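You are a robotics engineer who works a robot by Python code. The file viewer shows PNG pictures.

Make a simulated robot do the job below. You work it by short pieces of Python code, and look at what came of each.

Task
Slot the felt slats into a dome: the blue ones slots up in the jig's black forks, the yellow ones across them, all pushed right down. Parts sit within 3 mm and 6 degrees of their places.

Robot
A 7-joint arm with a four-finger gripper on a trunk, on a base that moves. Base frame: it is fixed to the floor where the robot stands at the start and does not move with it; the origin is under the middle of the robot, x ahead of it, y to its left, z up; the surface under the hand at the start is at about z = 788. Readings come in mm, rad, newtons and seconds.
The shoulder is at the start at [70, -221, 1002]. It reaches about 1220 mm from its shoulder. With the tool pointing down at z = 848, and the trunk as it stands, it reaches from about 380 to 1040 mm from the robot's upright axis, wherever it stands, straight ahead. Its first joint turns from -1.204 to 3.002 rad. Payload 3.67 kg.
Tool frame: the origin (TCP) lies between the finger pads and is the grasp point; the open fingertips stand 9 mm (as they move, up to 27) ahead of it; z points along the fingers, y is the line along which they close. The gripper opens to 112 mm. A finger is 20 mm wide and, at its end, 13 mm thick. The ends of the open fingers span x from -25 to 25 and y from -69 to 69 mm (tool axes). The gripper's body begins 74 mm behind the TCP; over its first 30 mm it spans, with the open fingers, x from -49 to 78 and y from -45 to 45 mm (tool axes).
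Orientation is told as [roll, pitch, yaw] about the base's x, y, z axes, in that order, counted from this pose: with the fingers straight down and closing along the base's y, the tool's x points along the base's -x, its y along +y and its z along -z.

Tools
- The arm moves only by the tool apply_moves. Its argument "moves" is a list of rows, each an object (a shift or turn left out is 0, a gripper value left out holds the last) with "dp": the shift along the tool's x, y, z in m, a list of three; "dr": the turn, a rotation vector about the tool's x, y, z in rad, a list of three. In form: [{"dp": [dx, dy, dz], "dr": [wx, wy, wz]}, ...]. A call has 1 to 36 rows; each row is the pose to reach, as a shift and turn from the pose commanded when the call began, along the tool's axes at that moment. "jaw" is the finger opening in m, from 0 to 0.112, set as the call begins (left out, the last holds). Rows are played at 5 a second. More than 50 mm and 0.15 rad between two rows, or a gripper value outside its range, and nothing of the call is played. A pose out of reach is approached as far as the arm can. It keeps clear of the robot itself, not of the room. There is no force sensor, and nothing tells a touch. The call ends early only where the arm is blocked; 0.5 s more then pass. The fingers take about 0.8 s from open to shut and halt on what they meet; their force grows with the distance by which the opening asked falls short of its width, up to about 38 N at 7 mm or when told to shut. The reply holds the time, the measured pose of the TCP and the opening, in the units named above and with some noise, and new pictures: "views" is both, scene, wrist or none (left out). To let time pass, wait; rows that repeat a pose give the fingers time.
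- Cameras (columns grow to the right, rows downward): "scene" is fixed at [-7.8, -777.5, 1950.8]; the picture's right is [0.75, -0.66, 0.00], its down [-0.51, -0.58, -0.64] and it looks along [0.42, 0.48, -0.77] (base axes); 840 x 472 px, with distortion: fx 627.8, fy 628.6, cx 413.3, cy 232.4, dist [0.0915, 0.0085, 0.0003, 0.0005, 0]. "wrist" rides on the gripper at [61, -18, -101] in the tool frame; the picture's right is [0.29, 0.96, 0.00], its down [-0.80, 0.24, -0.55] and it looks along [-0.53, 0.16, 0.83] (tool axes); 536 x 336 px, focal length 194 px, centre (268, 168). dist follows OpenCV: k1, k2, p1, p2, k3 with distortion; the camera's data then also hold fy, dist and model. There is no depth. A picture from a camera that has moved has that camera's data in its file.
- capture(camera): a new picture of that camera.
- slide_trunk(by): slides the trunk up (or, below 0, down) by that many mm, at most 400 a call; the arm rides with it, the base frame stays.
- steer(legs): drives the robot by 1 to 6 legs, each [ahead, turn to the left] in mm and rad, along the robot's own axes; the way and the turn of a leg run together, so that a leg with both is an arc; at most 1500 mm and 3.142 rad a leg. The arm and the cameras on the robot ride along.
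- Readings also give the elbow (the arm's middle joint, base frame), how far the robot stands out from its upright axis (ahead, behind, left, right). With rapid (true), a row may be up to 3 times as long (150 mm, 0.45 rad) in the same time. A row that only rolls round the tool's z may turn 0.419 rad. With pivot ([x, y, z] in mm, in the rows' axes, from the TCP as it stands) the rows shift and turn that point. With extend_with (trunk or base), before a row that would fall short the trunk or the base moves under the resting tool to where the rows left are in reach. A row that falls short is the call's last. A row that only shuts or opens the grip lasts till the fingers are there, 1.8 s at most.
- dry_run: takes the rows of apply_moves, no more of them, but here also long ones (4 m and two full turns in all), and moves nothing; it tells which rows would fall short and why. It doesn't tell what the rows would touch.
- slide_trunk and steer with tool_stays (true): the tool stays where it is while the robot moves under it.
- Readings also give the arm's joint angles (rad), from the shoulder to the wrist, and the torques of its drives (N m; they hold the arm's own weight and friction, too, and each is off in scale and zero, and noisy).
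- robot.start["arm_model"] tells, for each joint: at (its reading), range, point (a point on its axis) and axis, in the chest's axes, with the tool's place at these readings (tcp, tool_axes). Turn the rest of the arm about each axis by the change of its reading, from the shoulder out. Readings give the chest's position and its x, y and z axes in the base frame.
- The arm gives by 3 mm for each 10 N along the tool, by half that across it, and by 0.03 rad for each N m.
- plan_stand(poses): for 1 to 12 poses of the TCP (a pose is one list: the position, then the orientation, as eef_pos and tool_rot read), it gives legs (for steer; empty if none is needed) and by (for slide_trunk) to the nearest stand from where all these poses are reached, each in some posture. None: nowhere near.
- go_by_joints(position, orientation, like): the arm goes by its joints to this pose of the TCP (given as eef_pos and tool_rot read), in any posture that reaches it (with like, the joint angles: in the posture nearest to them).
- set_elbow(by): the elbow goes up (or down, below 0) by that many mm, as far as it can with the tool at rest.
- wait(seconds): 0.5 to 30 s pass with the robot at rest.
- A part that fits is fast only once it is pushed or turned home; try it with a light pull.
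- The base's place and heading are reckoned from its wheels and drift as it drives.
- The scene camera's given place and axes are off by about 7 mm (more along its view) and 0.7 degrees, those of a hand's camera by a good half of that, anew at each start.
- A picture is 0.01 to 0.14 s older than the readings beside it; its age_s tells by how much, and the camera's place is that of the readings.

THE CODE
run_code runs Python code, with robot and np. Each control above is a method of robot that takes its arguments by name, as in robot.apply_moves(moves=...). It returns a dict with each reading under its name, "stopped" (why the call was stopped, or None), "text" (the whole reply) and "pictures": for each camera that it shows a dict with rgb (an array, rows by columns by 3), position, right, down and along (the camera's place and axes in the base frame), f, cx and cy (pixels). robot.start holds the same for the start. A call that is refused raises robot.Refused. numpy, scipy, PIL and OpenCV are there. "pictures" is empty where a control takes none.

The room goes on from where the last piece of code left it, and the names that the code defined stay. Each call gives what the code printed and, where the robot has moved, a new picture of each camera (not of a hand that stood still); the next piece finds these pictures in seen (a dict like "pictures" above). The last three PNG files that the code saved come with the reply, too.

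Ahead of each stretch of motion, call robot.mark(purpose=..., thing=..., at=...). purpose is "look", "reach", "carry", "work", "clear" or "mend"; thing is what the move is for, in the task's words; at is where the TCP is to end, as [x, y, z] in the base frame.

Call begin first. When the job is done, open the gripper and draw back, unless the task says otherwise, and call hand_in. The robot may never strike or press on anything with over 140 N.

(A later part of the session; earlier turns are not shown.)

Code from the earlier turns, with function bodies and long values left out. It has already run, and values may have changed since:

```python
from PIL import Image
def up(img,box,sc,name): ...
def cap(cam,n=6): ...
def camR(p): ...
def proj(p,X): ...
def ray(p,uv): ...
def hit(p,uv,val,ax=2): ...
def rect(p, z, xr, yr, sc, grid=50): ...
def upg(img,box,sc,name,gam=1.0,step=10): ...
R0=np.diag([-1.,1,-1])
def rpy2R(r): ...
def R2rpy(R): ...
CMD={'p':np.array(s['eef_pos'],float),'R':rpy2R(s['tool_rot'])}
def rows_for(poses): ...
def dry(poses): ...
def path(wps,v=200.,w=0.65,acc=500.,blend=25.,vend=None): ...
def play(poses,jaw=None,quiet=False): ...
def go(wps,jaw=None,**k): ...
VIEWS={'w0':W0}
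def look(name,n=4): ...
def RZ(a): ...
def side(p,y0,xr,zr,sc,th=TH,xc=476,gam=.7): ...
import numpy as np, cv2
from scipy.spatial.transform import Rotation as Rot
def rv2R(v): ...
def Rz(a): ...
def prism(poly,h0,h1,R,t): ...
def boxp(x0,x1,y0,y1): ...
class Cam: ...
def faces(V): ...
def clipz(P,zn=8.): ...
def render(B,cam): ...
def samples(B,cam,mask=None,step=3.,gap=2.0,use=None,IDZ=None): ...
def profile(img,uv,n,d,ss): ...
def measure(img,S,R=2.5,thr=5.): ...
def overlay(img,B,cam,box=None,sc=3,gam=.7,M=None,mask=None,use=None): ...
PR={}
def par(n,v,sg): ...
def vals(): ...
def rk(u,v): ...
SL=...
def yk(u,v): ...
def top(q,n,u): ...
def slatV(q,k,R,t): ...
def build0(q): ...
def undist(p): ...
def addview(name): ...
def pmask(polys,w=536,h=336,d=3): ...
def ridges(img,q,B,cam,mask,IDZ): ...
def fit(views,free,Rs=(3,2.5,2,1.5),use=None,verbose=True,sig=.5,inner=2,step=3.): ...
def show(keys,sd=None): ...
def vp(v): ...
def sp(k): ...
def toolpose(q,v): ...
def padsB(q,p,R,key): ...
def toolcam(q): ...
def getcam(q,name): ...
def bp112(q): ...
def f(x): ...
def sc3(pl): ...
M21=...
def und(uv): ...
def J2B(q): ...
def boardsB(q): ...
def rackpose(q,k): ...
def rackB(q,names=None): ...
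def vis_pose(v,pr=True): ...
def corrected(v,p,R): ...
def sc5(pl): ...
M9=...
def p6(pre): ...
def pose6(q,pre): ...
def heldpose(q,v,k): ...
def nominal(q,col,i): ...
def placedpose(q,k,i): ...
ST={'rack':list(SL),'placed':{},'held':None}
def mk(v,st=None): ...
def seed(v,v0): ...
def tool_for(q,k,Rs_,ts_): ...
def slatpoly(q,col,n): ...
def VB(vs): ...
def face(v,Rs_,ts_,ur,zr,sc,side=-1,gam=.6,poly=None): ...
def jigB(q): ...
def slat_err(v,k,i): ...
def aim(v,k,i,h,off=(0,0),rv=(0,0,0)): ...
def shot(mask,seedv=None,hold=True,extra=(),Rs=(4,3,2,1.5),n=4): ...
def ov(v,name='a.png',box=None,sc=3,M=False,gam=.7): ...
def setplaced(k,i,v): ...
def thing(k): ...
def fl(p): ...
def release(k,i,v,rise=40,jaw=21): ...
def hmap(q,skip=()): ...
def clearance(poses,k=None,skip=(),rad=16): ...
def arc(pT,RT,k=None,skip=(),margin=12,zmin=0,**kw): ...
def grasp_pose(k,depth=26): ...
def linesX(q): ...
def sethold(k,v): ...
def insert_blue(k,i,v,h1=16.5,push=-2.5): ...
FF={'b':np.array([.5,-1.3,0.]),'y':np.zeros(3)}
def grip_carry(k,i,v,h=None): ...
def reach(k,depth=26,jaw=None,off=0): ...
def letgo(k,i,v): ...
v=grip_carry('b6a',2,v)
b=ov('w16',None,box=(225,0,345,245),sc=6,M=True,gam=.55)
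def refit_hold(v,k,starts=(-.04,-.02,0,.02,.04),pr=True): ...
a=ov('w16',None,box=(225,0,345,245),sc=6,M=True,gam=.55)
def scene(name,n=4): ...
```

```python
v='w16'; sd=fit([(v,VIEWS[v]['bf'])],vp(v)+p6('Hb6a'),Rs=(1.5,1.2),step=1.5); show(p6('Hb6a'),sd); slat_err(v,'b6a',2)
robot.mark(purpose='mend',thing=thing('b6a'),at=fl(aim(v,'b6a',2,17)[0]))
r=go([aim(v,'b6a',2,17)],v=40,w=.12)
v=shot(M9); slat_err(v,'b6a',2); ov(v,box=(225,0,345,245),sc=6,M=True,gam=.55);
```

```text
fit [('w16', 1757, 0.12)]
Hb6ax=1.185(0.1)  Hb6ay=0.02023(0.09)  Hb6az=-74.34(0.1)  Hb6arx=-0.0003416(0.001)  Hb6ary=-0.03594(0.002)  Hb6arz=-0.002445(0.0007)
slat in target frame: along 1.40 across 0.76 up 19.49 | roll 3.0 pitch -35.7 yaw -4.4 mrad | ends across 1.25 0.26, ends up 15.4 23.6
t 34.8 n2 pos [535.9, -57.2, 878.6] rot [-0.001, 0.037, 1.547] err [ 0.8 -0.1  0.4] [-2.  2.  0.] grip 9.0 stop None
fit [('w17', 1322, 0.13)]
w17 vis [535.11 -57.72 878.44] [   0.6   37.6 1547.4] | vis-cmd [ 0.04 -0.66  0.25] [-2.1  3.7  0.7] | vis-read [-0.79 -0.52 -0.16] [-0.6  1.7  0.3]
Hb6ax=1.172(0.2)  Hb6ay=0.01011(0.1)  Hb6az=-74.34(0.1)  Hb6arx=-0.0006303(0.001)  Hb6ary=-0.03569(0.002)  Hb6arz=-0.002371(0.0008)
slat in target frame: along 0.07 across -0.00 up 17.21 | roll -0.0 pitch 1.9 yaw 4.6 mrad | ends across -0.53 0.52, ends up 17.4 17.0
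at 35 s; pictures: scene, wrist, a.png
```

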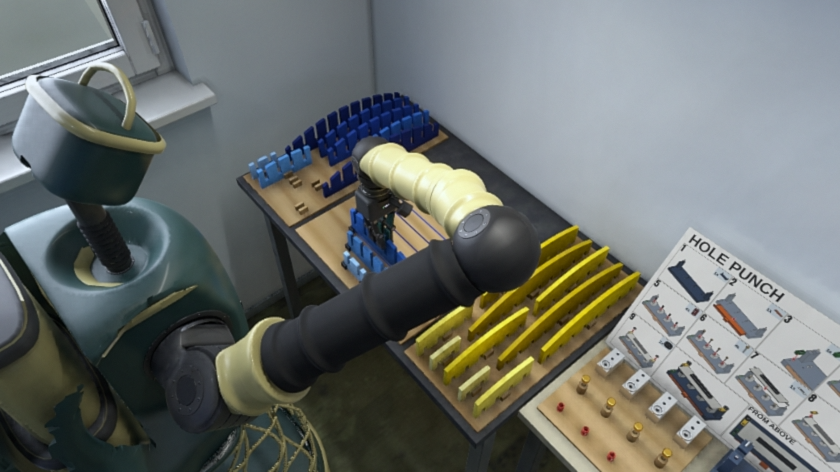

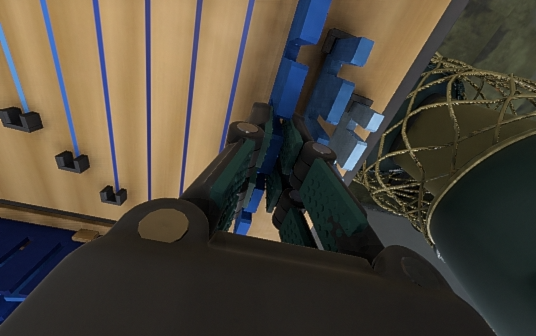

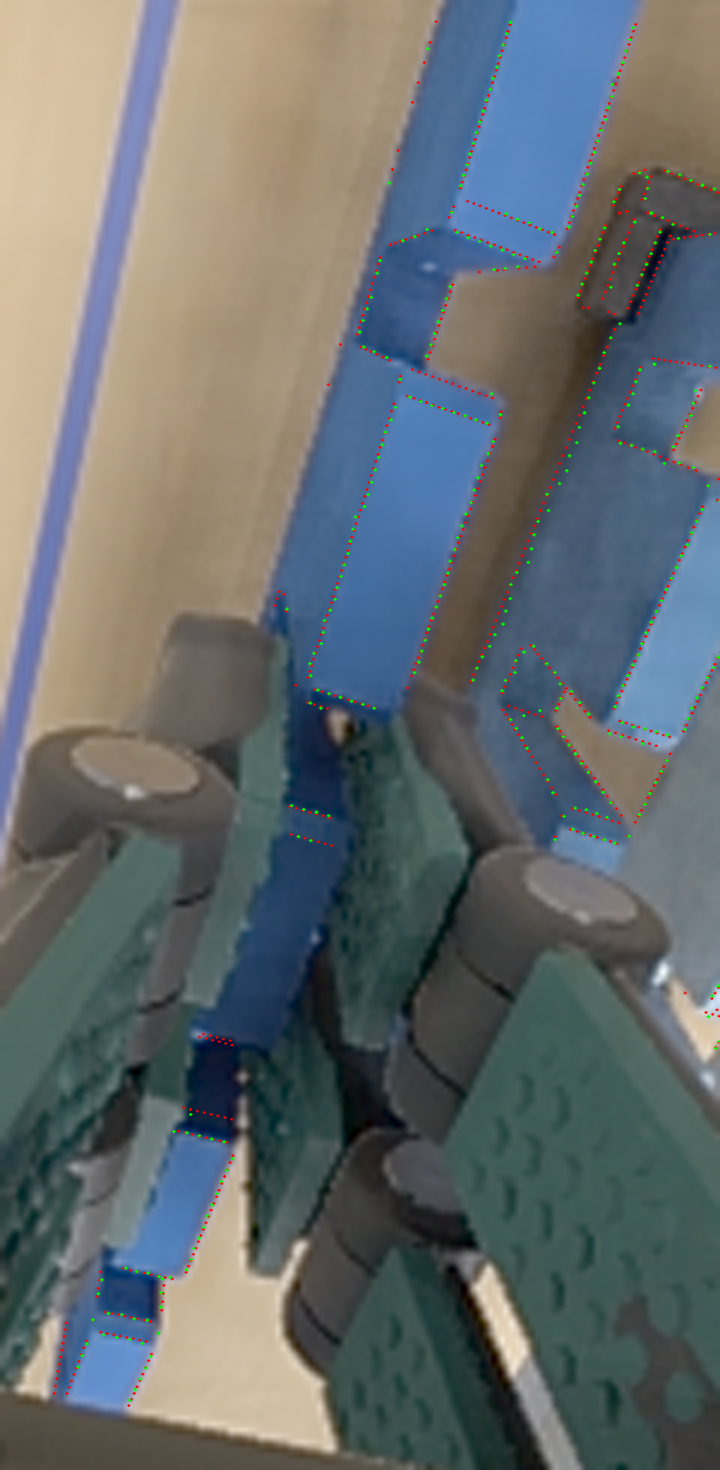

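```python
def insert_blue(k,i,v,h1=16.5,push=-2.5,gr=.6):
    t,rv=slat_err(v,k,i); keepr=rv*(1-gr)
    a=aim(v,k,i,min(h1+SL[k][0]*.1,t[2]-1),rv=keepr); b=aim(v,k,i,push,rv=keepr)
    robot.mark(purpose='carry',thing=thing(k),at=fl(b[0]))
    keep=dict(CMD); CMD['p'],CMD['R']=a; ps=path([b],v=40); CMD.update(keep)
    play([a]+ps); v=shot(M9); t,rv=slat_err(v,k,i); return v,t,rv
v,t,rv=insert_blue('b6a',2,v); ov(v,box=(200,0,400,245),sc=5);
```

```text
slat in target frame: along 0.07 across -0.00 up 17.21 | roll -0.0 pitch 1.9 yaw 4.6 mrad | ends across -0.53 0.52, ends up 17.4 17.0
t 36.1 n4 pos [536.0, -57.5, 861.7] rot [-0.003, 0.037, 1.545] err [ 0.9 -0.3  3.2] [-3.  0.  1.] grip 9.0 stop None
fit [('w18', 1269, 0.13)]
w18 vis [535.08 -57.6  861.73] [  -1.1   36.4 1545.6] | vis-cmd [ 0.01 -0.39  3.25] [-2.1  2.   1.8] | vis-read [-0.92 -0.1   0.03] [0.6 1.9 0.6]
Hb6ax=1.142(0.2)  Hb6ay=-0.01418(0.1)  Hb6az=-74.35(0.1)  Hb6arx=-0.001183(0.001)  Hb6ary=-0.03468(0.003)  Hb6arz=-0.002805(0.0009)
slat in target frame: along 0.25 across -0.12 up 0.50 | roll -2.3 pitch 1.7 yaw 2.6 mrad | ends across -0.41 0.17, ends up 0.7 0.3
at 36 s; pictures: scene, wrist, a.png
```

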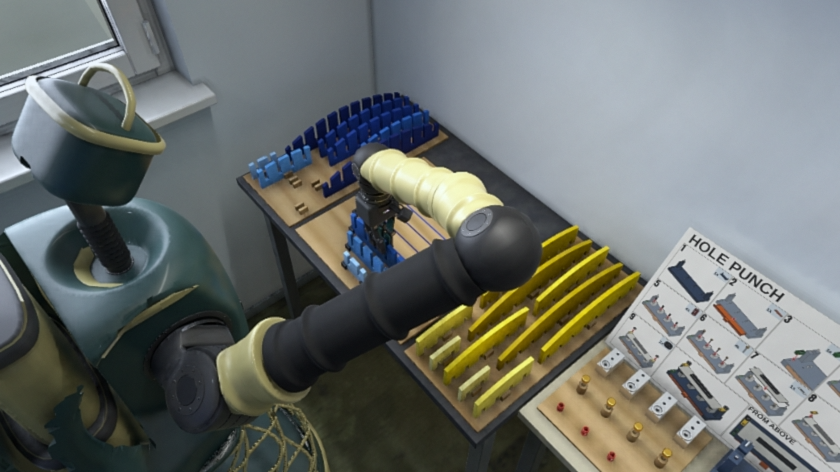

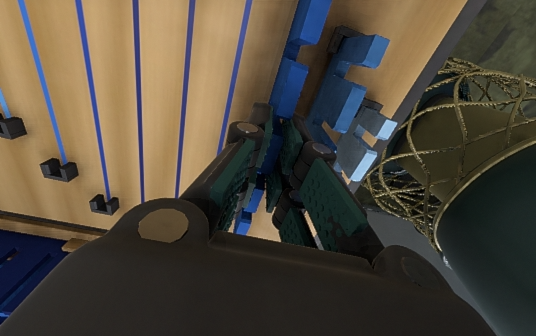

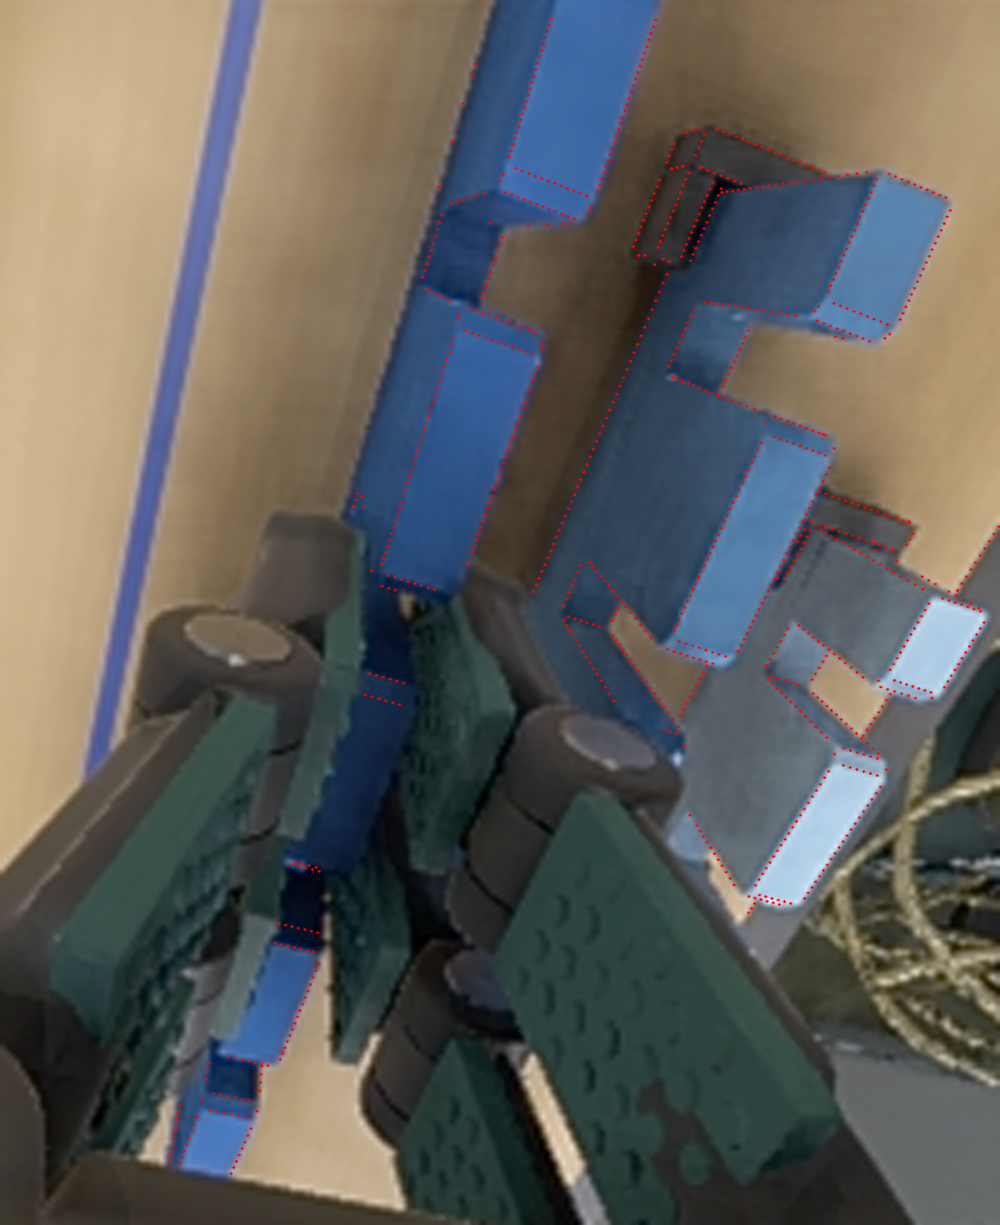

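```python
def arc(pT,RT,k=None,skip=(),margin=None,zmin=0,**kw):
    margin=margin or (30 if k else 14)
    for z in np.arange(max(CMD['p'][2],pT[2]+25,zmin),1100,6):
        up=[(np.r_[CMD['p'][:2],z],CMD['R'])] if z>CMD['p'][2]+3 else []
        ps=path(up+[(np.r_[pT[:2],z],RT),(pT,RT)],blend=32,**kw)
        if min(clearance(ps,k,skip,rad=22))>=margin: return ps
def hold_check(v,k):
    r=VIEWS[v]['M']; i=r['names'].index(k); rr=r['r'][r['bi']==i]; return float(np.mean(np.exp(-(rr/.4)**2)))
def robust_hold(v,k):
    sc_=refit_hold(v,k,starts=(-.04,-.015,0,.015,.04),pr=False); sd=fit([(v,VIEWS[v]['bf'])],vp(v)+p6('H'+k),Rs=(1.5,1.2),step=2); show(p6('H'+k),sd); print('score %.2f'%sc_,'prior',np.round([PR[a][1] for a in p6('H'+k)],4))
FF['b']=np.array([.2,-.8,0.])
def grip_carry(k,i,v,h=None):
    sethold(k,v); n=SL[k][0]
    robot.mark(purpose='reach',thing=thing(k),at=fl(CMD['p'])); r=play([(CMD['p'],CMD['R'])],jaw=0)
    assert 6<r['grip_width']<11
    q=vals(); Rn,tn=nominal(q,k[0],i); pT,RT=tool_for(q,k,Rn,tn); h=h or 19+n*.3
    robot.mark(purpose='carry',thing=thing(k),at=fl(pT))
    ps=arc(pT+[0,0,h]-FF[k[0]],RT,k=k,vend=200); t=dry(ps); print(len(ps),'top',max(p[2] for p,R in ps).round(),t); assert t.startswith('every row')
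    play(ps); v=shot(M9,hold=False); robust_hold(v,k); slat_err(v,k,i); return v
def release(k,i,v,rise=46,jaw=21):
    pv,Rv=toolpose(vals(),v); setplaced(k,i,v)
    p0=CMD['p'].copy(); p0[2]=pv[2]-1.0; R=CMD['R']; keep=dict(CMD); CMD['p']=p0
    ps=path([(p0+[0,0,rise],R)],v=150); CMD.update(keep)
    robot.mark(purpose='clear',thing=thing(k),at=fl(p0+[0,0,rise]))
    return play([(p0,R),(p0,R)]+ps,jaw=jaw)
v=letgo('b6a',2,v)
v=reach('b8a'); assert abs(VIEWS[v]['e'][1])<1.5
v=grip_carry('b8a',3,v); ov(v); ov(v,'b.png',box=(225,0,345,245),sc=6,M=True,gam=.5);
```

```text
slat in target frame: along 0.25 across -0.12 up 0.50 | roll -2.3 pitch 1.7 yaw 2.6 mrad | ends across -0.41 0.17, ends up 0.7 0.3
t 37.6 n5 pos [535.7, -57.5, 905.6] rot [0.0, 0.036, 1.547] err [ 0.6 -0.3 -1.1] [-2.  3.  3.] grip 21.2 stop None
fit [('w19', 1399, 0.12)]
w19 vis [534.88 -58.09 906.75] [  -1.6   35.7 1545.7] | vis-cmd [-0.18 -0.88  0.01] [-1.4  1.4  1.9] | vis-read [-0.82 -0.59  1.15] [ 0.3 -1.6 -1.3]
Qb6ax=0.2052(0.1)  Qb6ay=-0.176(0.2)  Qb6az=0.4513(0.2)  Qb6arx=-0.001336(0.003)  Qb6ary=0.000339(0.002)  Qb6arz=0.001292(0.0008)
t 41.4 n17 pos [780.9, 266.3, 868.1] rot [0.005, -0.002, -0.027] err [ 1.8 -0.  -0.4] [ 5. -2.  3.] grip 21.2 stop None
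fit [('w20', 1882, 0.19)]
w20 vis [778.96 265.23 868.13] [  5.1   0.2 -23.1] | vis-cmd [-0.1  -1.12 -0.36] [5.1 0.  7.1] | vis-read [-1.94 -1.07  0.03] [0.2 2.2 3.9]
b8ax=138.94  b8ay=333.12  b8ath=0.001863
slat in hand frame [  0.01   0.79 -81.18] [-5.1 -0.2 -5.5]
t 41.9 n1 pos [781.2, 266.3, 867.8] rot [0.005, -0.002, -0.027] err [ 2.1 -0.  -0.7] [ 5. -2.  3.] grip 9.3 stop None
21 top 986.0 every row is in reach
t 46.6 n21 pos [573.3, -60.8, 888.7] rot [-0.003, -0.004, 1.541] err [ 0.5 -1.  -0.8] [ 4. -3. -1.] grip 9.3 stop None
fit [('w21', 1710, 0.18)]
w21 vis [573.13 -61.17 889.24] [  -1.7   -0.4 1540.7] | vis-cmd [ 0.34 -1.41 -0.23] [ 0.5 -1.7 -1.7] | vis-read [-0.17 -0.37  0.54] [-3.6  1.4 -0.3]
fit [('w21', 1740, 0.16)]
Hb8ax=1.186(0.2)  Hb8ay=0.0007486(0.1)  Hb8az=-81.84(0.2)  Hb8arx=-0.0006102(0.001)  Hb8ary=-0.03299(0.003)  Hb8arz=-0.002884(0.0009)
score 0.77 prior [  0.0126   0.     -81.1766   0.      -0.0002  -0.002 ]
slat in target frame: along 0.62 across -0.30 up 20.51 | roll -2.3 pitch -33.3 yaw -2.5 mrad | ends across 0.08 -0.68, ends up 15.4 25.6
at 47 s; pictures: scene, wrist, a.png, b.png
```

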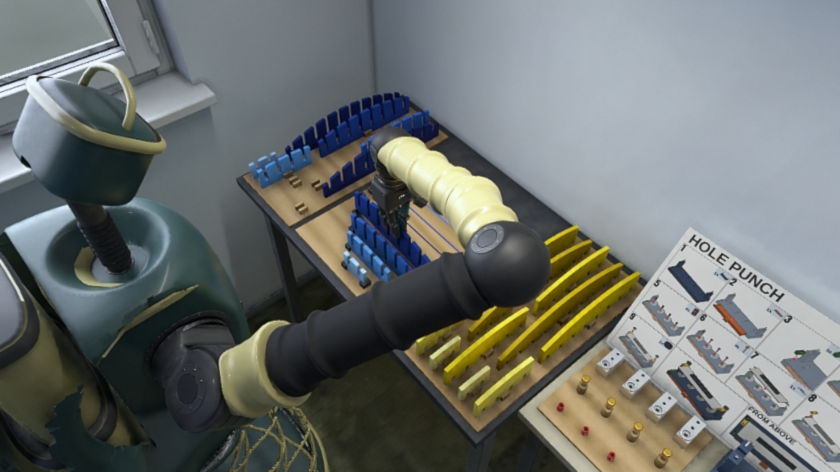

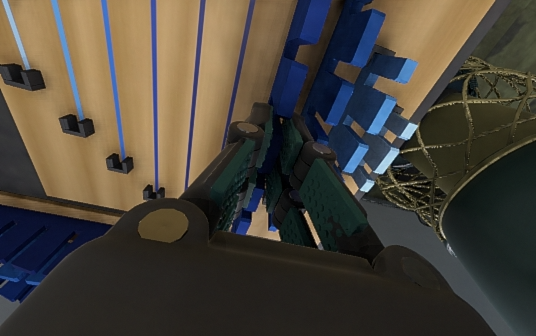

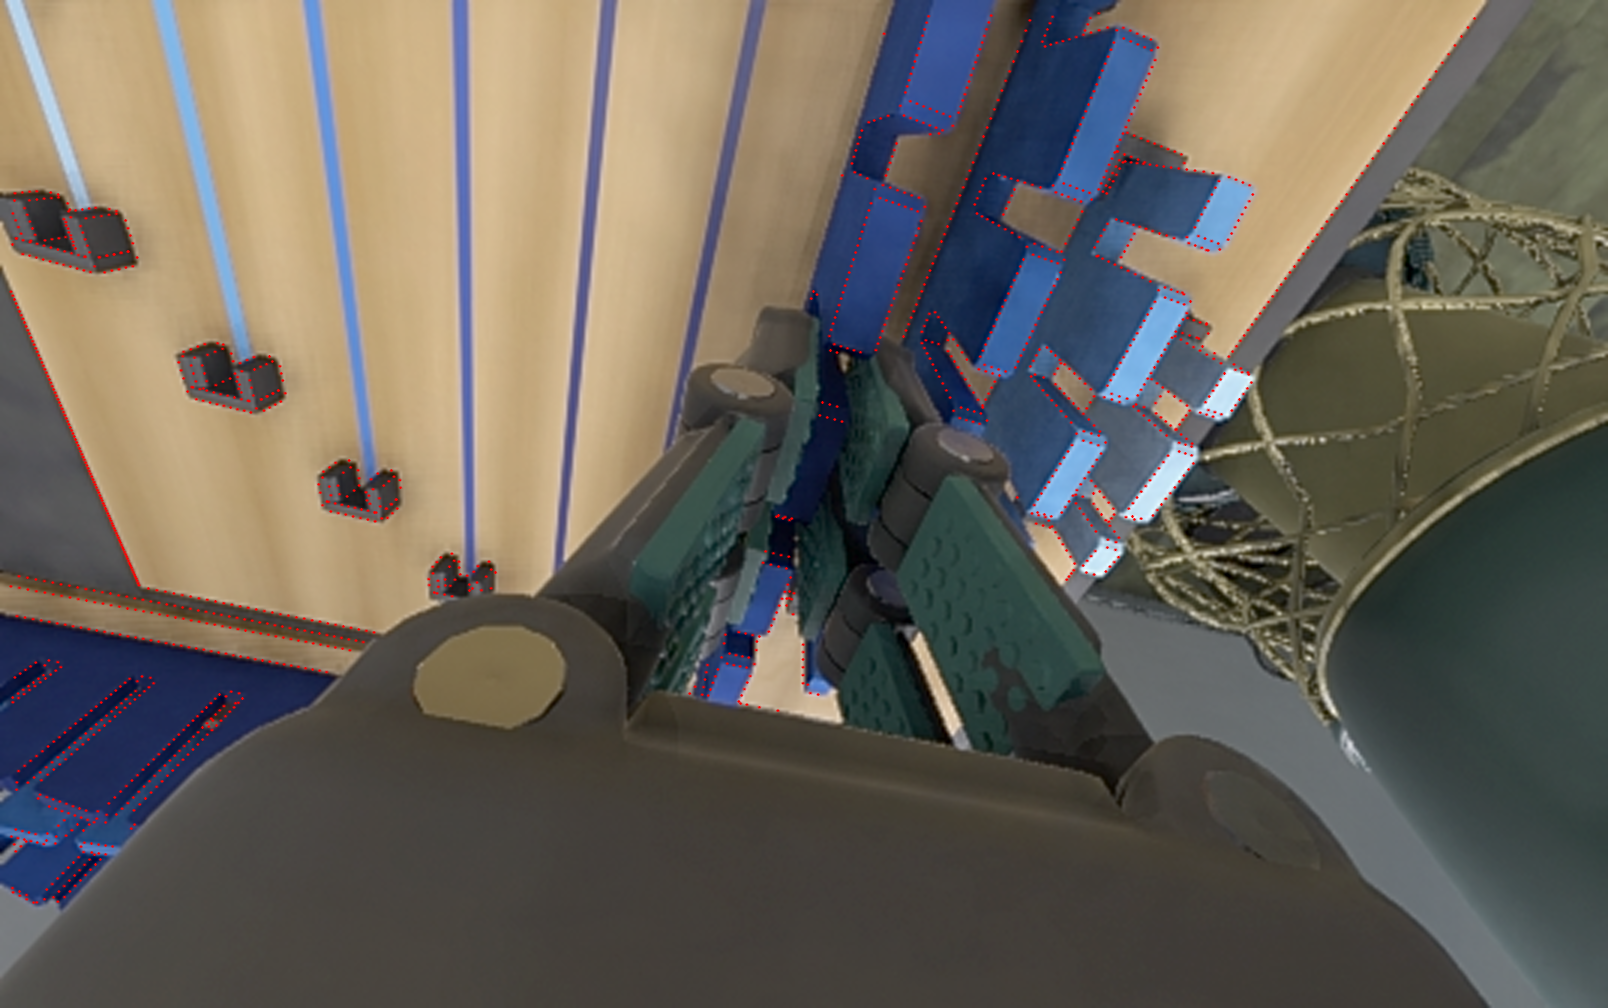

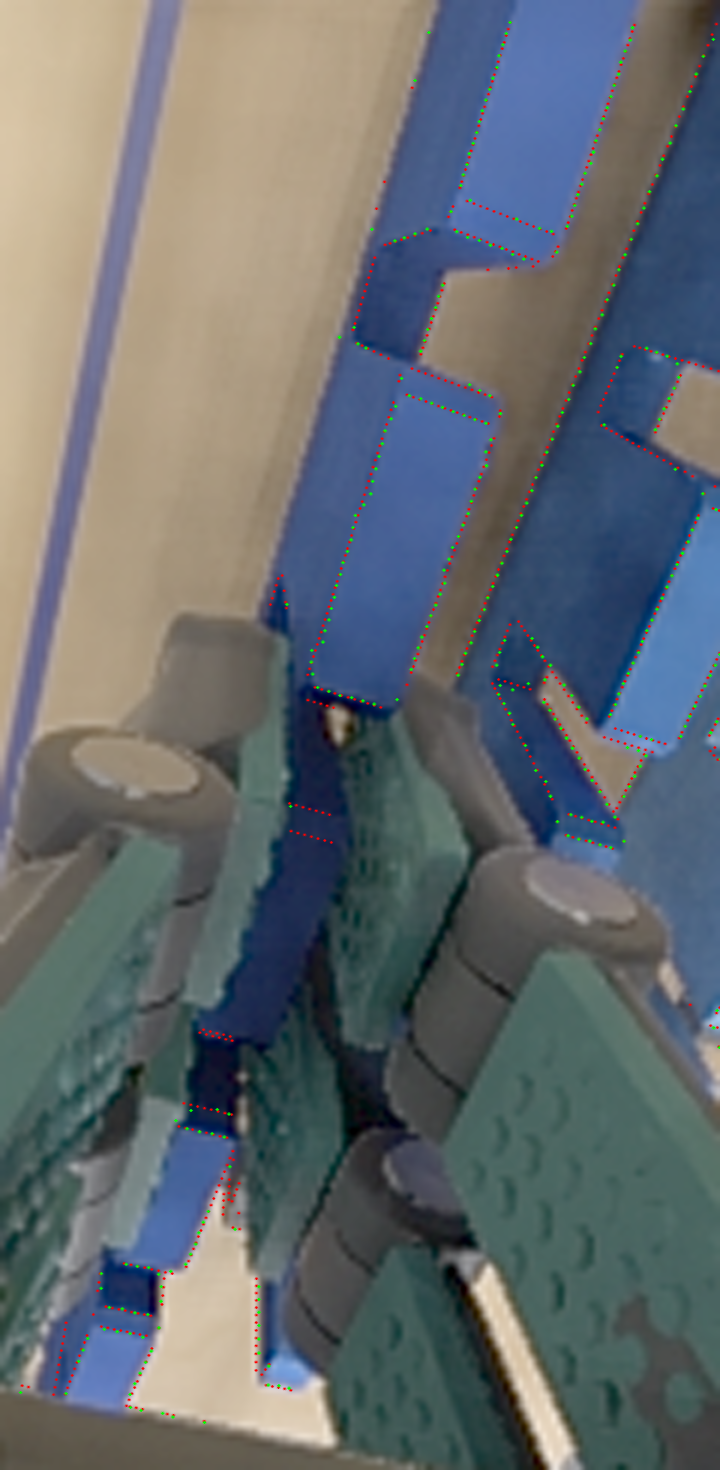

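```python
robot.mark(purpose='mend',thing=thing('b8a'),at=fl(aim(v,'b8a',3,17.5)[0]))
t,rv=slat_err(v,'b8a',3)
r=go([aim(v,'b8a',3,17.5,rv=[0,0,rv[2]*.4])],v=40,w=.12)
v=shot(M9); t,rv=slat_err(v,'b8a',3)
if abs(t[0])<.8 and abs(rv[1])<.008:
    v,t,rv=insert_blue('b8a',3,v); ov(v);
```

```text
slat in target frame: along 0.62 across -0.30 up 20.51 | roll -2.3 pitch -33.3 yaw -2.5 mrad | ends across 0.08 -0.68, ends up 15.4 25.6
t 47.5 n2 pos [573.6, -58.1, 885.6] rot [0.001, 0.034, 1.542] err [ 0.9 -0.4 -0.9] [-1. -1. -2.] grip 9.3 stop None
fit [('w22', 1691, 0.16)]
w22 vis [573.09 -59.22 886.17] [   0.6   34.  1540.1] | vis-cmd [ 0.35 -1.57 -0.29] [-0.5 -1.7 -3.8] | vis-read [-0.51 -1.12  0.57] [-0.  -0.4 -1.9]
Hb8ax=1.146(0.2)  Hb8ay=-0.0175(0.1)  Hb8az=-81.83(0.2)  Hb8arx=-0.0008327(0.001)  Hb8ary=-0.03258(0.003)  Hb8arz=-0.00298(0.0009)
slat in target frame: along -0.29 across -0.03 up 17.45 | roll -0.3 pitch 1.4 yaw -3.2 mrad | ends across 0.46 -0.52, ends up 17.7 17.2
slat in target frame: along -0.29 across -0.03 up 17.45 | roll -0.3 pitch 1.4 yaw -3.2 mrad | ends across 0.46 -0.52, ends up 17.7 17.2
t 48.5 n4 pos [572.8, -58.2, 868.2] rot [-0.003, 0.034, 1.543] err [ 0.1 -0.8  1.7] [-1. -5. -3.] grip 9.3 stop None
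fit [('w23', 1620, 0.16)]
w23 vis [572.69 -58.35 869.31] [  -1.7   34.5 1543.1] | vis-cmd [-0.05 -0.92  2.79] [-1.9 -4.1 -2.6] | vis-read [-0.11 -0.15  1.11] [-0.5  1.4  0.1]
Hb8ax=1.039(0.2)  Hb8ay=-0.02628(0.1)  Hb8az=-81.79(0.2)  Hb8arx=-0.00139(0.001)  Hb8ary=-0.03082(0.003)  Hb8arz=-0.00345(0.0009)
slat in target frame: along 0.42 across 0.20 up 0.63 | roll -3.1 pitch 3.7 yaw -0.6 mrad | ends across 0.29 0.12, ends up 1.2 0.1
at 49 s; pictures: scene, wrist, a.png
```

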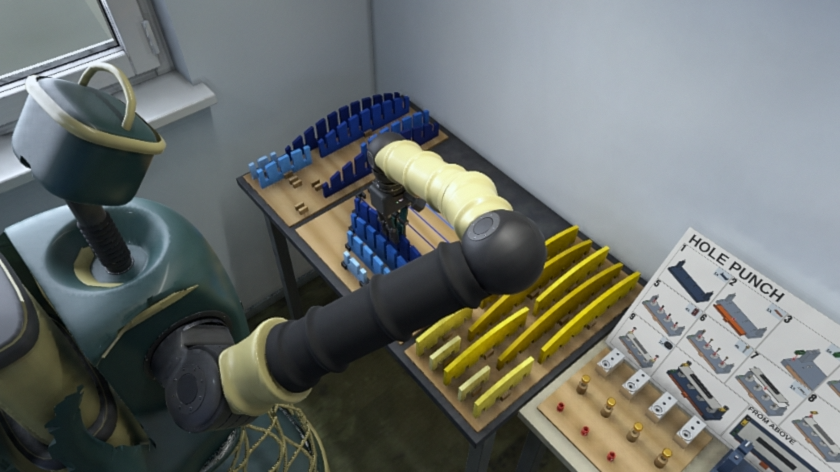

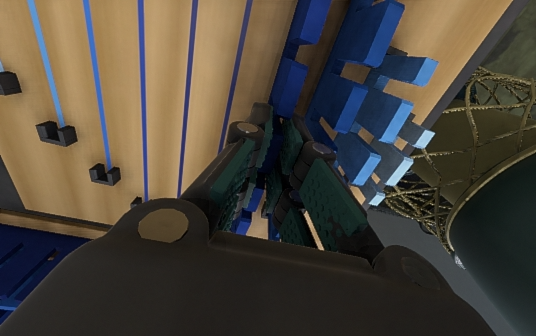

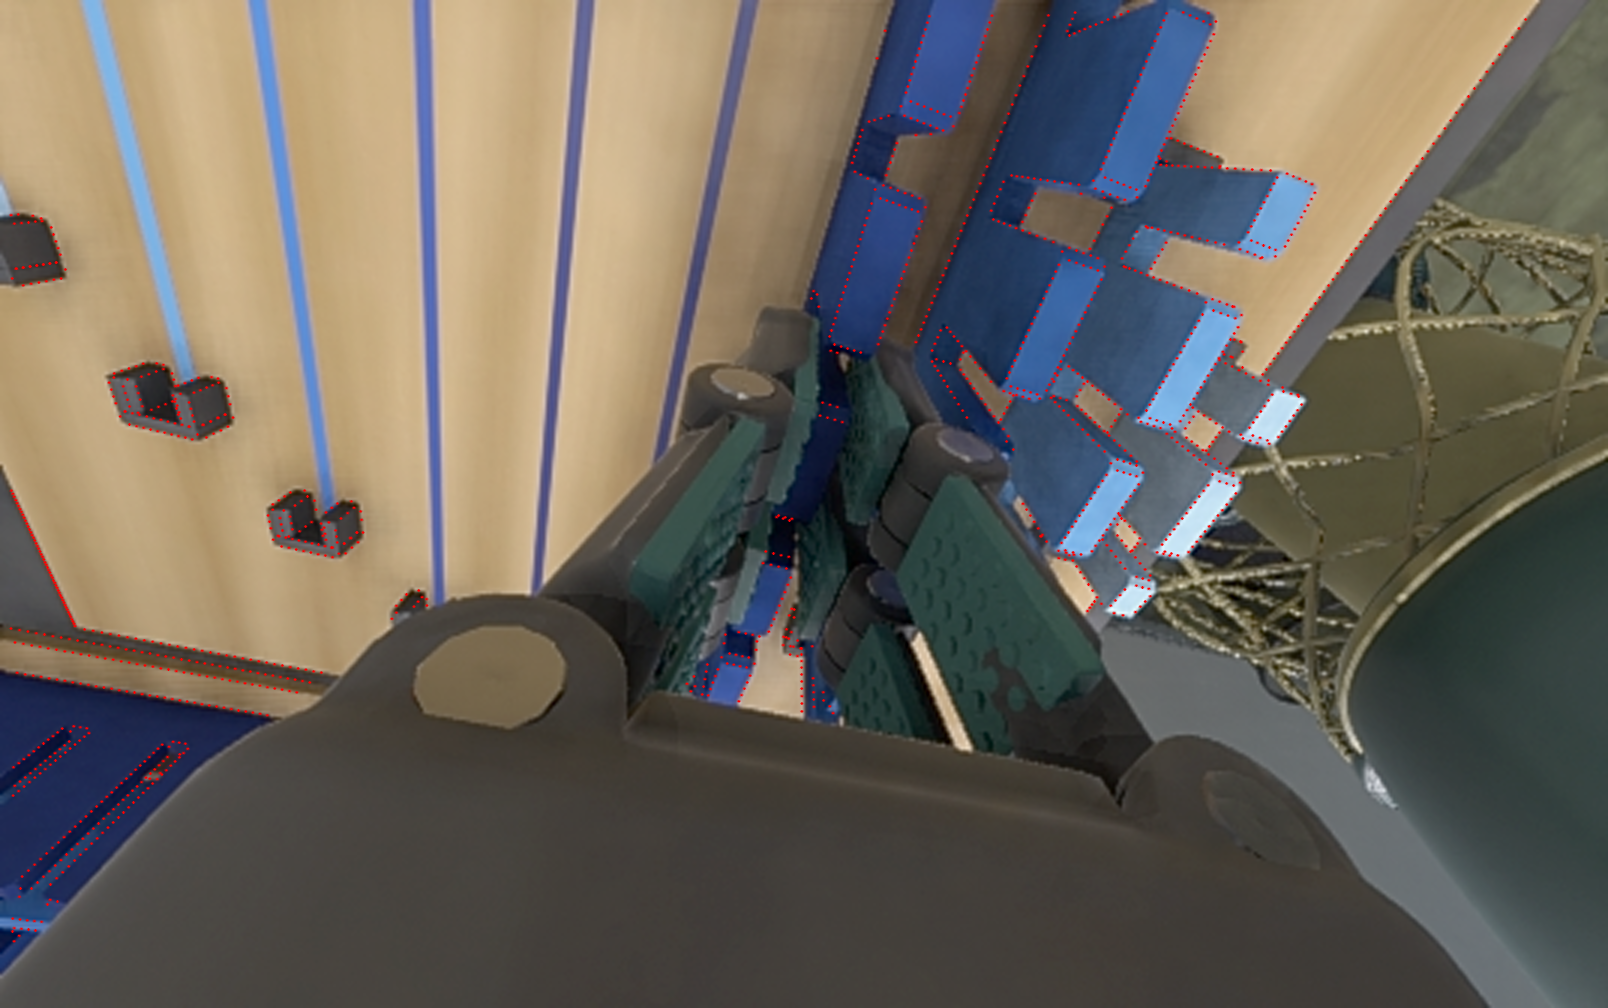

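```python
v=letgo('b8a',3,v)
v=reach('b10a',off=4.5); assert abs(VIEWS[v]['e'][1])<1.6
FF['b']=np.array([.2,-1.1,0.])
v=grip_carry('b10a',4,v); ov(v); ov(v,'b.png',box=(225,0,345,245),sc=6,M=True,gam=.45);
```

```text
slat in target frame: along 0.42 across 0.20 up 0.63 | roll -3.1 pitch 3.7 yaw -0.6 mrad | ends across 0.29 0.12, ends up 1.2 0.1
t 50.0 n5 pos [572.3, -59.2, 913.8] rot [-0.003, 0.034, 1.543] err [-0.4 -1.8 -0.5] [-1. -5. -3.] grip 21.3 stop None
fit [('w24', 1775, 0.15)]
w24 vis [572.14 -59.07 914.08] [  -2.    34.4 1542.7] | vis-cmd [-0.59 -1.63 -0.23] [-1.9 -4.5 -3.1] | vis-read [-0.16  0.13  0.28] [-0.4  1.  -0.4]
Qb8ax=0.7338(0.2)  Qb8ay=0.07823(0.2)  Qb8az=0.5285(0.2)  Qb8arx=-0.002155(0.002)  Qb8ary=0.0006001(0.002)  Qb8arz=-0.001395(0.0008)
t 53.8 n17 pos [742.9, 181.3, 872.5] rot [-0.002, -0.002, -0.029] err [-0.2 -0.4  0.6] [-2. -2. -1.] grip 21.3 stop None
fit [('w25', 1807, 0.19)]
w25 vis [743.05 180.9  871.53] [ -2.   -2.5 -28. ] | vis-cmd [-0.09 -0.84 -0.34] [-2.1 -2.4  0.2] | vis-read [ 0.15 -0.4  -0.97] [-0.  -0.5  1. ]
b10ax=101.03  b10ay=246.97  b10ath=-0.0005493
slat in hand frame [ -4.81   0.62 -84.56] [ 2.   2.5 -3. ]
t 54.3 n1 pos [743.1, 181.2, 872.3] rot [-0.002, -0.002, -0.029] err [-0.  -0.5  0.4] [-2. -2. -1.] grip 9.2 stop None
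20 top 984.0 every row is in reach
t 58.8 n20 pos [611.6, -57.1, 891.7] rot [-0.002, 0.0, 1.54] err [ 0.7 -1.1 -1.8] [-3. -2. -2.] grip 9.2 stop None
fit [('w26', 2054, 0.16)]
w26 vis [610.63 -57.21 893.11] [  -2.9    0.8 1540.5] | vis-cmd [-0.28 -1.19 -0.36] [-3.4 -2.8 -1.9] | vis-read [-0.97 -0.11  1.41] [-0.8 -0.8  0.5]
fit [('w26', 2062, 0.15)]
Hb10ax=-5.047(0.2)  Hb10ay=0.04735(0.1)  Hb10az=-84.34(0.2)  Hb10arx=0.001906(0.001)  Hb10ary=0.003095(0.002)  Hb10arz=-0.002873(0.0009)
score 0.74 prior [ -4.8088   0.     -84.5577   0.       0.0025  -0.002 ]
slat in target frame: along -0.62 across 0.28 up 21.88 | roll -1.0 pitch 4.0 yaw -2.7 mrad | ends across 0.80 -0.23, ends up 22.6 21.1
at 59 s; pictures: scene, wrist, a.png, b.png
```

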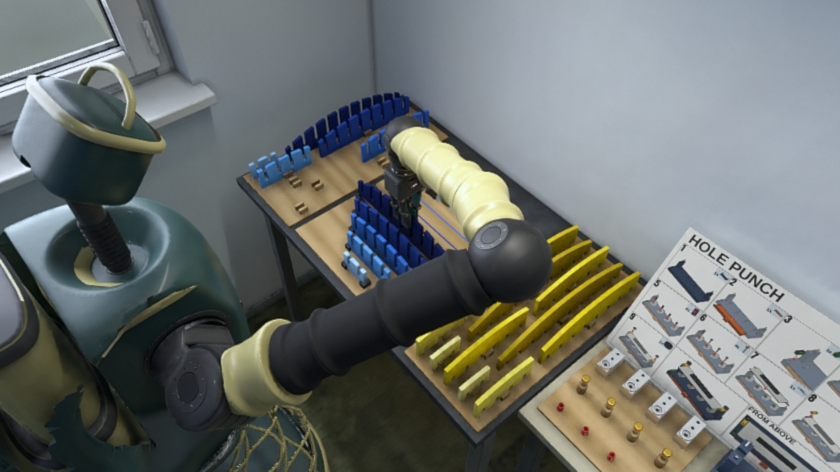

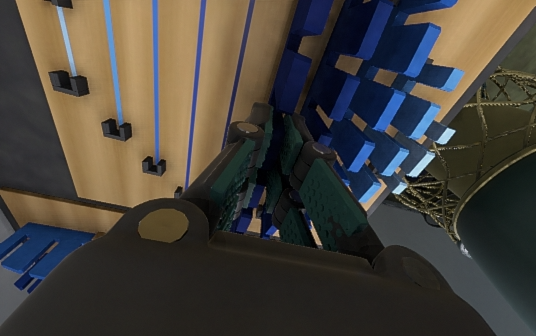

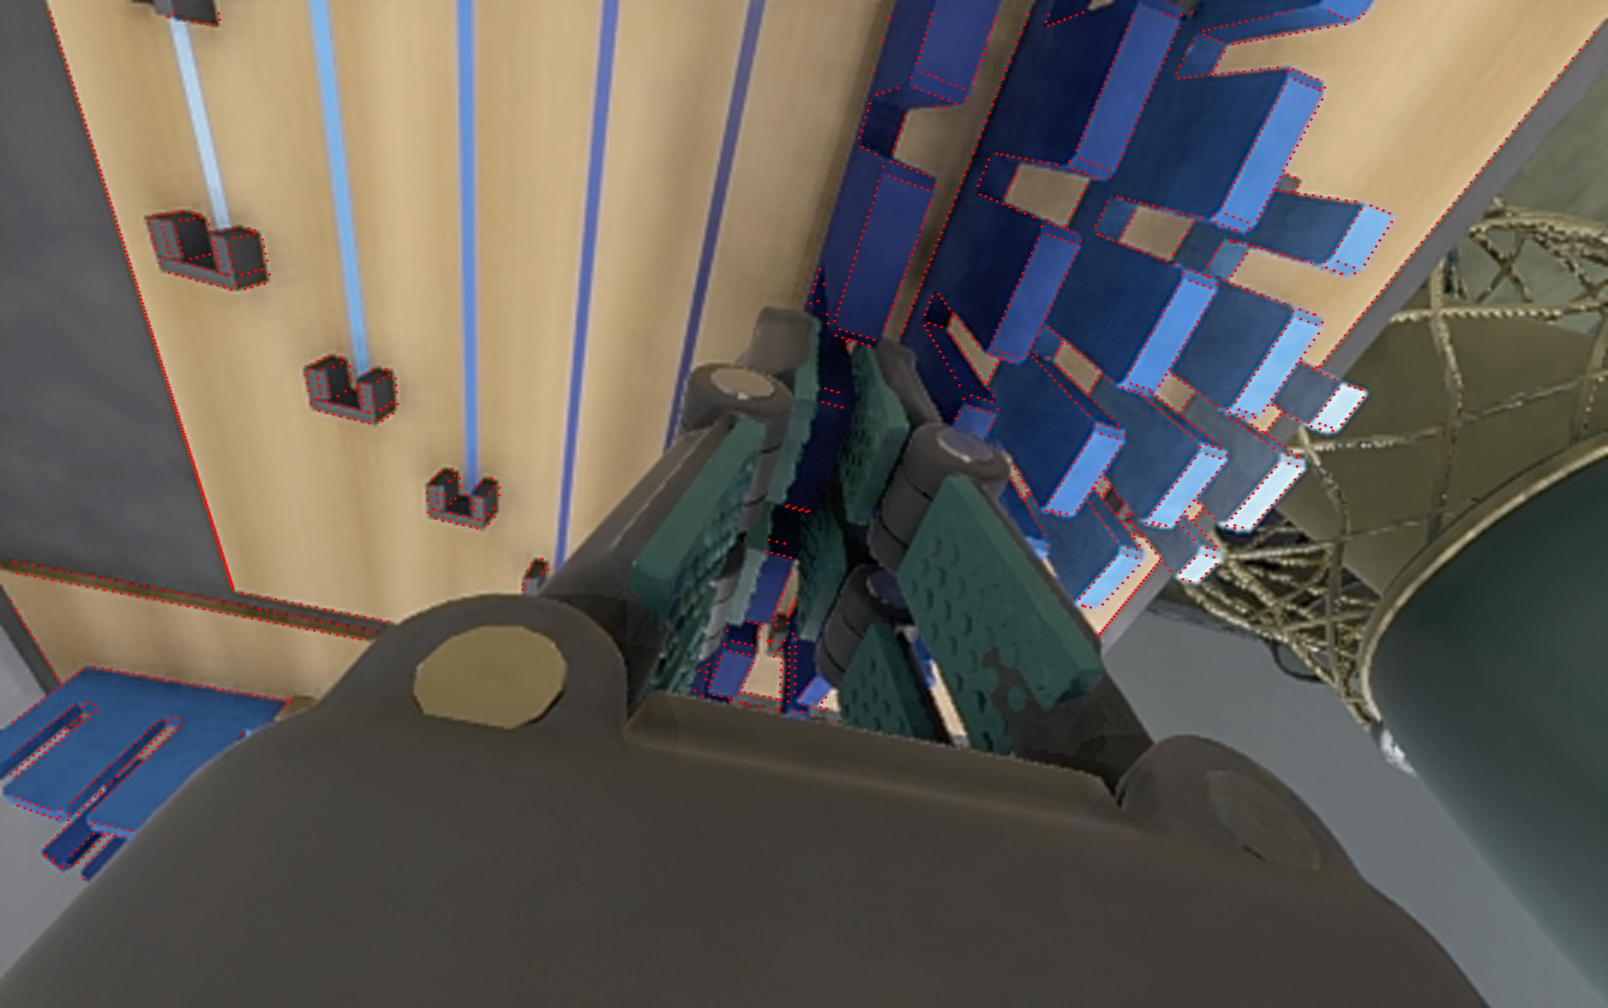

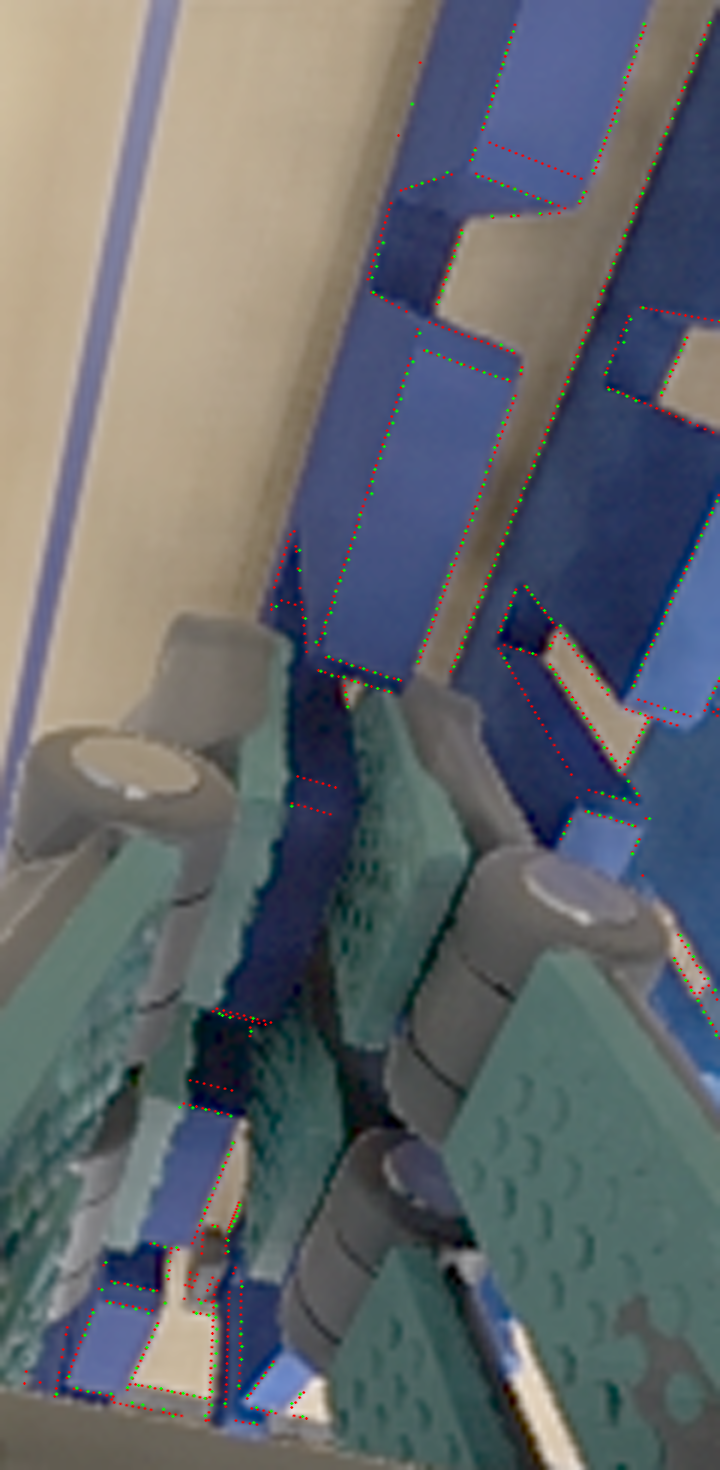

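```python
v,t,rv=insert_blue('b10a',4,v); ov(v);
```

```text
slat in target frame: along -0.62 across 0.28 up 21.88 | roll -1.0 pitch 4.0 yaw -2.7 mrad | ends across 0.80 -0.23, ends up 22.6 21.1
t 60.2 n4 pos [612.7, -56.2, 871.5] rot [0.0, 0.0, 1.54] err [ 1.5 -0.6  2.4] [-5. -0. -4.] grip 9.2 stop None
fit [('w27', 2008, 0.18)]
w27 vis [611.18 -56.64 871.82] [  -4.6   -0.2 1540.6] | vis-cmd [-0.06 -1.02  2.73] [-4.8 -5.1 -3.3] | vis-read [-1.52 -0.44  0.32] [ 0.  -4.6  0.6]
Hb10ax=-4.851(0.2)  Hb10ay=-0.005219(0.1)  Hb10az=-84.43(0.1)  Hb10arx=0.001601(0.002)  Hb10ary=0.0007413(0.002)  Hb10arz=-0.002643(0.0008)
slat in target frame: along 0.26 across -0.45 up 0.50 | roll -3.0 pitch 0.5 yaw -2.4 mrad | ends across -0.01 -0.90, ends up 0.6 0.4
at 60 s; pictures: scene, wrist, a.png
```

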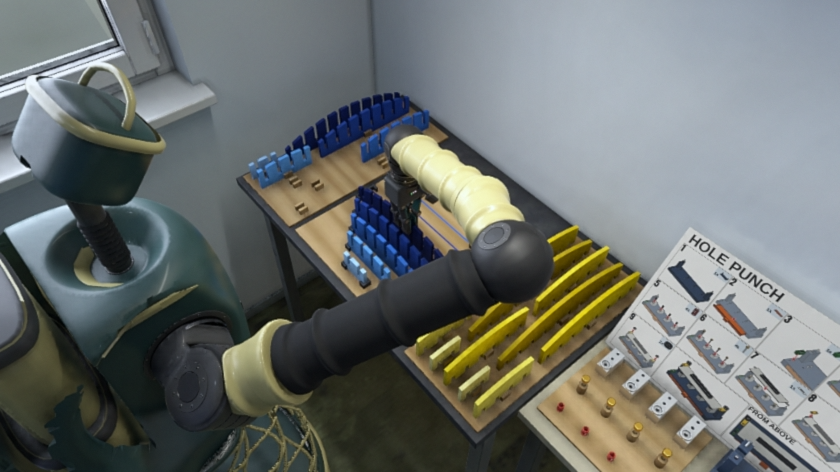

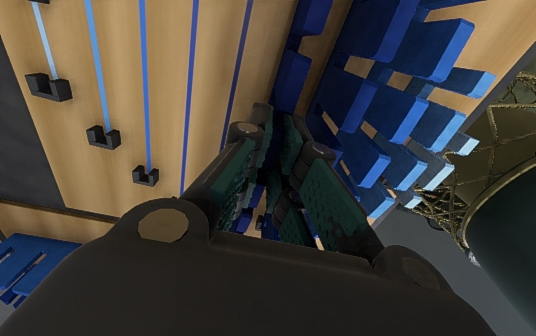

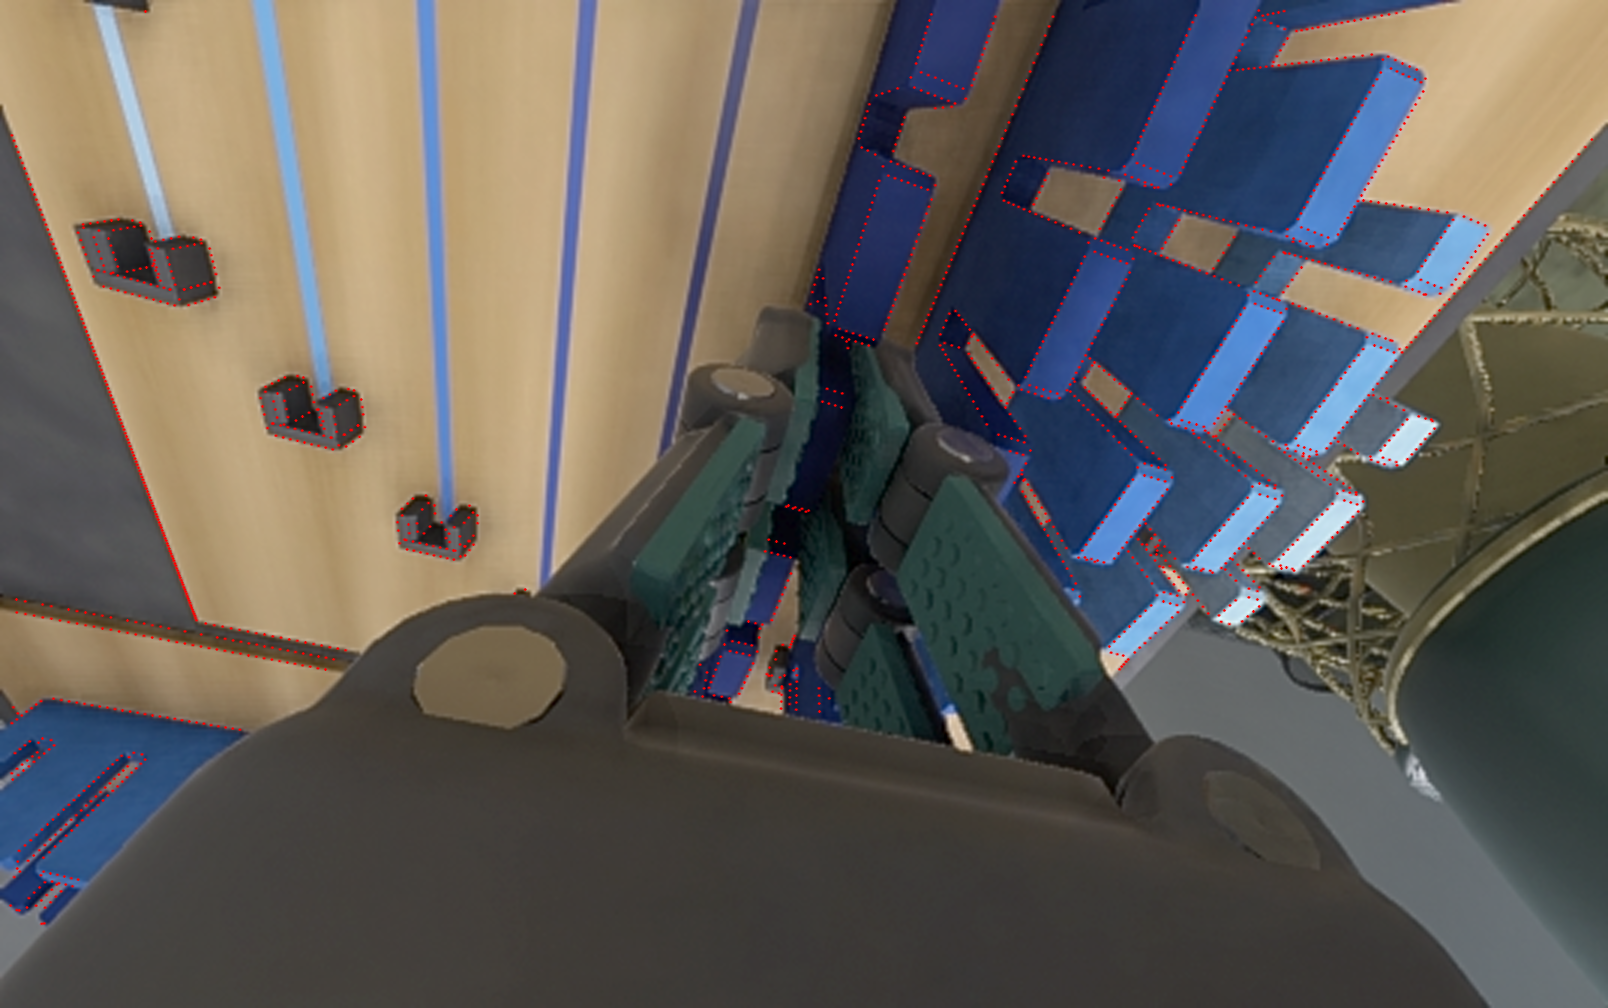

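```python
v=letgo('b10a',4,v)
v=reach('b10b',off=4.5); assert abs(VIEWS[v]['e'][1])<1.8
ov(v,'b.png')
v=grip_carry('b10b',5,v); ov(v);
```

```text
slat in target frame: along 0.26 across -0.45 up 0.50 | roll -3.0 pitch 0.5 yaw -2.4 mrad | ends across -0.01 -0.90, ends up 0.6 0.4
t 61.6 n5 pos [610.5, -55.8, 916.3] rot [-0.002, 0.0, 1.54] err [-0.7 -0.2 -0.5] [-5. -2. -4.] grip 21.2 stop None
fit [('w28', 1955, 0.14)]
w28 vis [611.1  -56.26 916.82] [  -1.8   -1.2 1540.1] | vis-cmd [-0.14 -0.64 -0.  ] [-3.7 -2.3 -3.9] | vis-read [ 0.6  -0.46  0.52] [1.2 0.2 0.1]
Qb10ax=0.2993(0.1)  Qb10ay=-0.0643(0.2)  Qb10az=0.5653(0.2)  Qb10arx=-0.002028(0.002)  Qb10ary=0.0003879(0.002)  Qb10arz=-0.002175(0.0008)
t 65.3 n17 pos [747.0, 352.5, 872.9] rot [0.005, -0.002, -0.029] err [-0.9 -0.5  1. ] [ 5. -2.  1.] grip 21.2 stop None
fit [('w29', 1483, 0.21)]
w29 vis [747.4  352.35 871.37] [  3.5  -0.8 -28. ] | vis-cmd [-0.47 -0.65 -0.5 ] [ 3.4 -0.9  2. ] | vis-read [ 0.4  -0.15 -1.53] [-1.5  1.3  1. ]
b10bx=100.88  b10by=418.87  b10bth=-0.0002892
slat in hand frame [ -3.94   0.55 -84.4 ] [-3.5  0.8 -2.7]
t 65.8 n1 pos [746.8, 352.8, 872.8] rot [0.005, -0.002, -0.029] err [-1.1 -0.2  0.9] [ 5. -2.  1.] grip 9.3 stop None
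21 top 990.0 every row is in reach
t 70.3 n21 pos [649.0, -57.3, 892.8] rot [0.002, 0.003, 1.542] err [ 0.1  0.6 -0.5] [-4.  2. -0.] grip 9.3 stop None
fit [('w30', 2240, 0.19)]
w30 vis [649.39 -58.6  893.68] [   3.6    3.  1540. ] | vis-cmd [ 0.52 -0.69  0.38] [-3.7  3.7 -2.3] | vis-read [ 0.39 -1.3   0.88] [ 0.   1.6 -2. ]
fit [('w30', 2226, 0.18)]
Hb10bx=-3.46(0.2)  Hb10by=0.007969(0.1)  Hb10bz=-84.64(0.2)  Hb10brx=-0.0008125(0.001)  Hb10bry=-0.0007087(0.002)  Hb10brz=-0.002853(0.0009)
score 0.76 prior [ -3.9354   0.     -84.4047   0.       0.0008  -0.002 ]
slat in target frame: along 0.58 across 0.00 up 22.16 | roll 2.8 pitch 2.4 yaw -3.2 mrad | ends across 0.60 -0.60, ends up 22.6 21.7
at 70 s; pictures: scene, wrist, b.png, a.png
```

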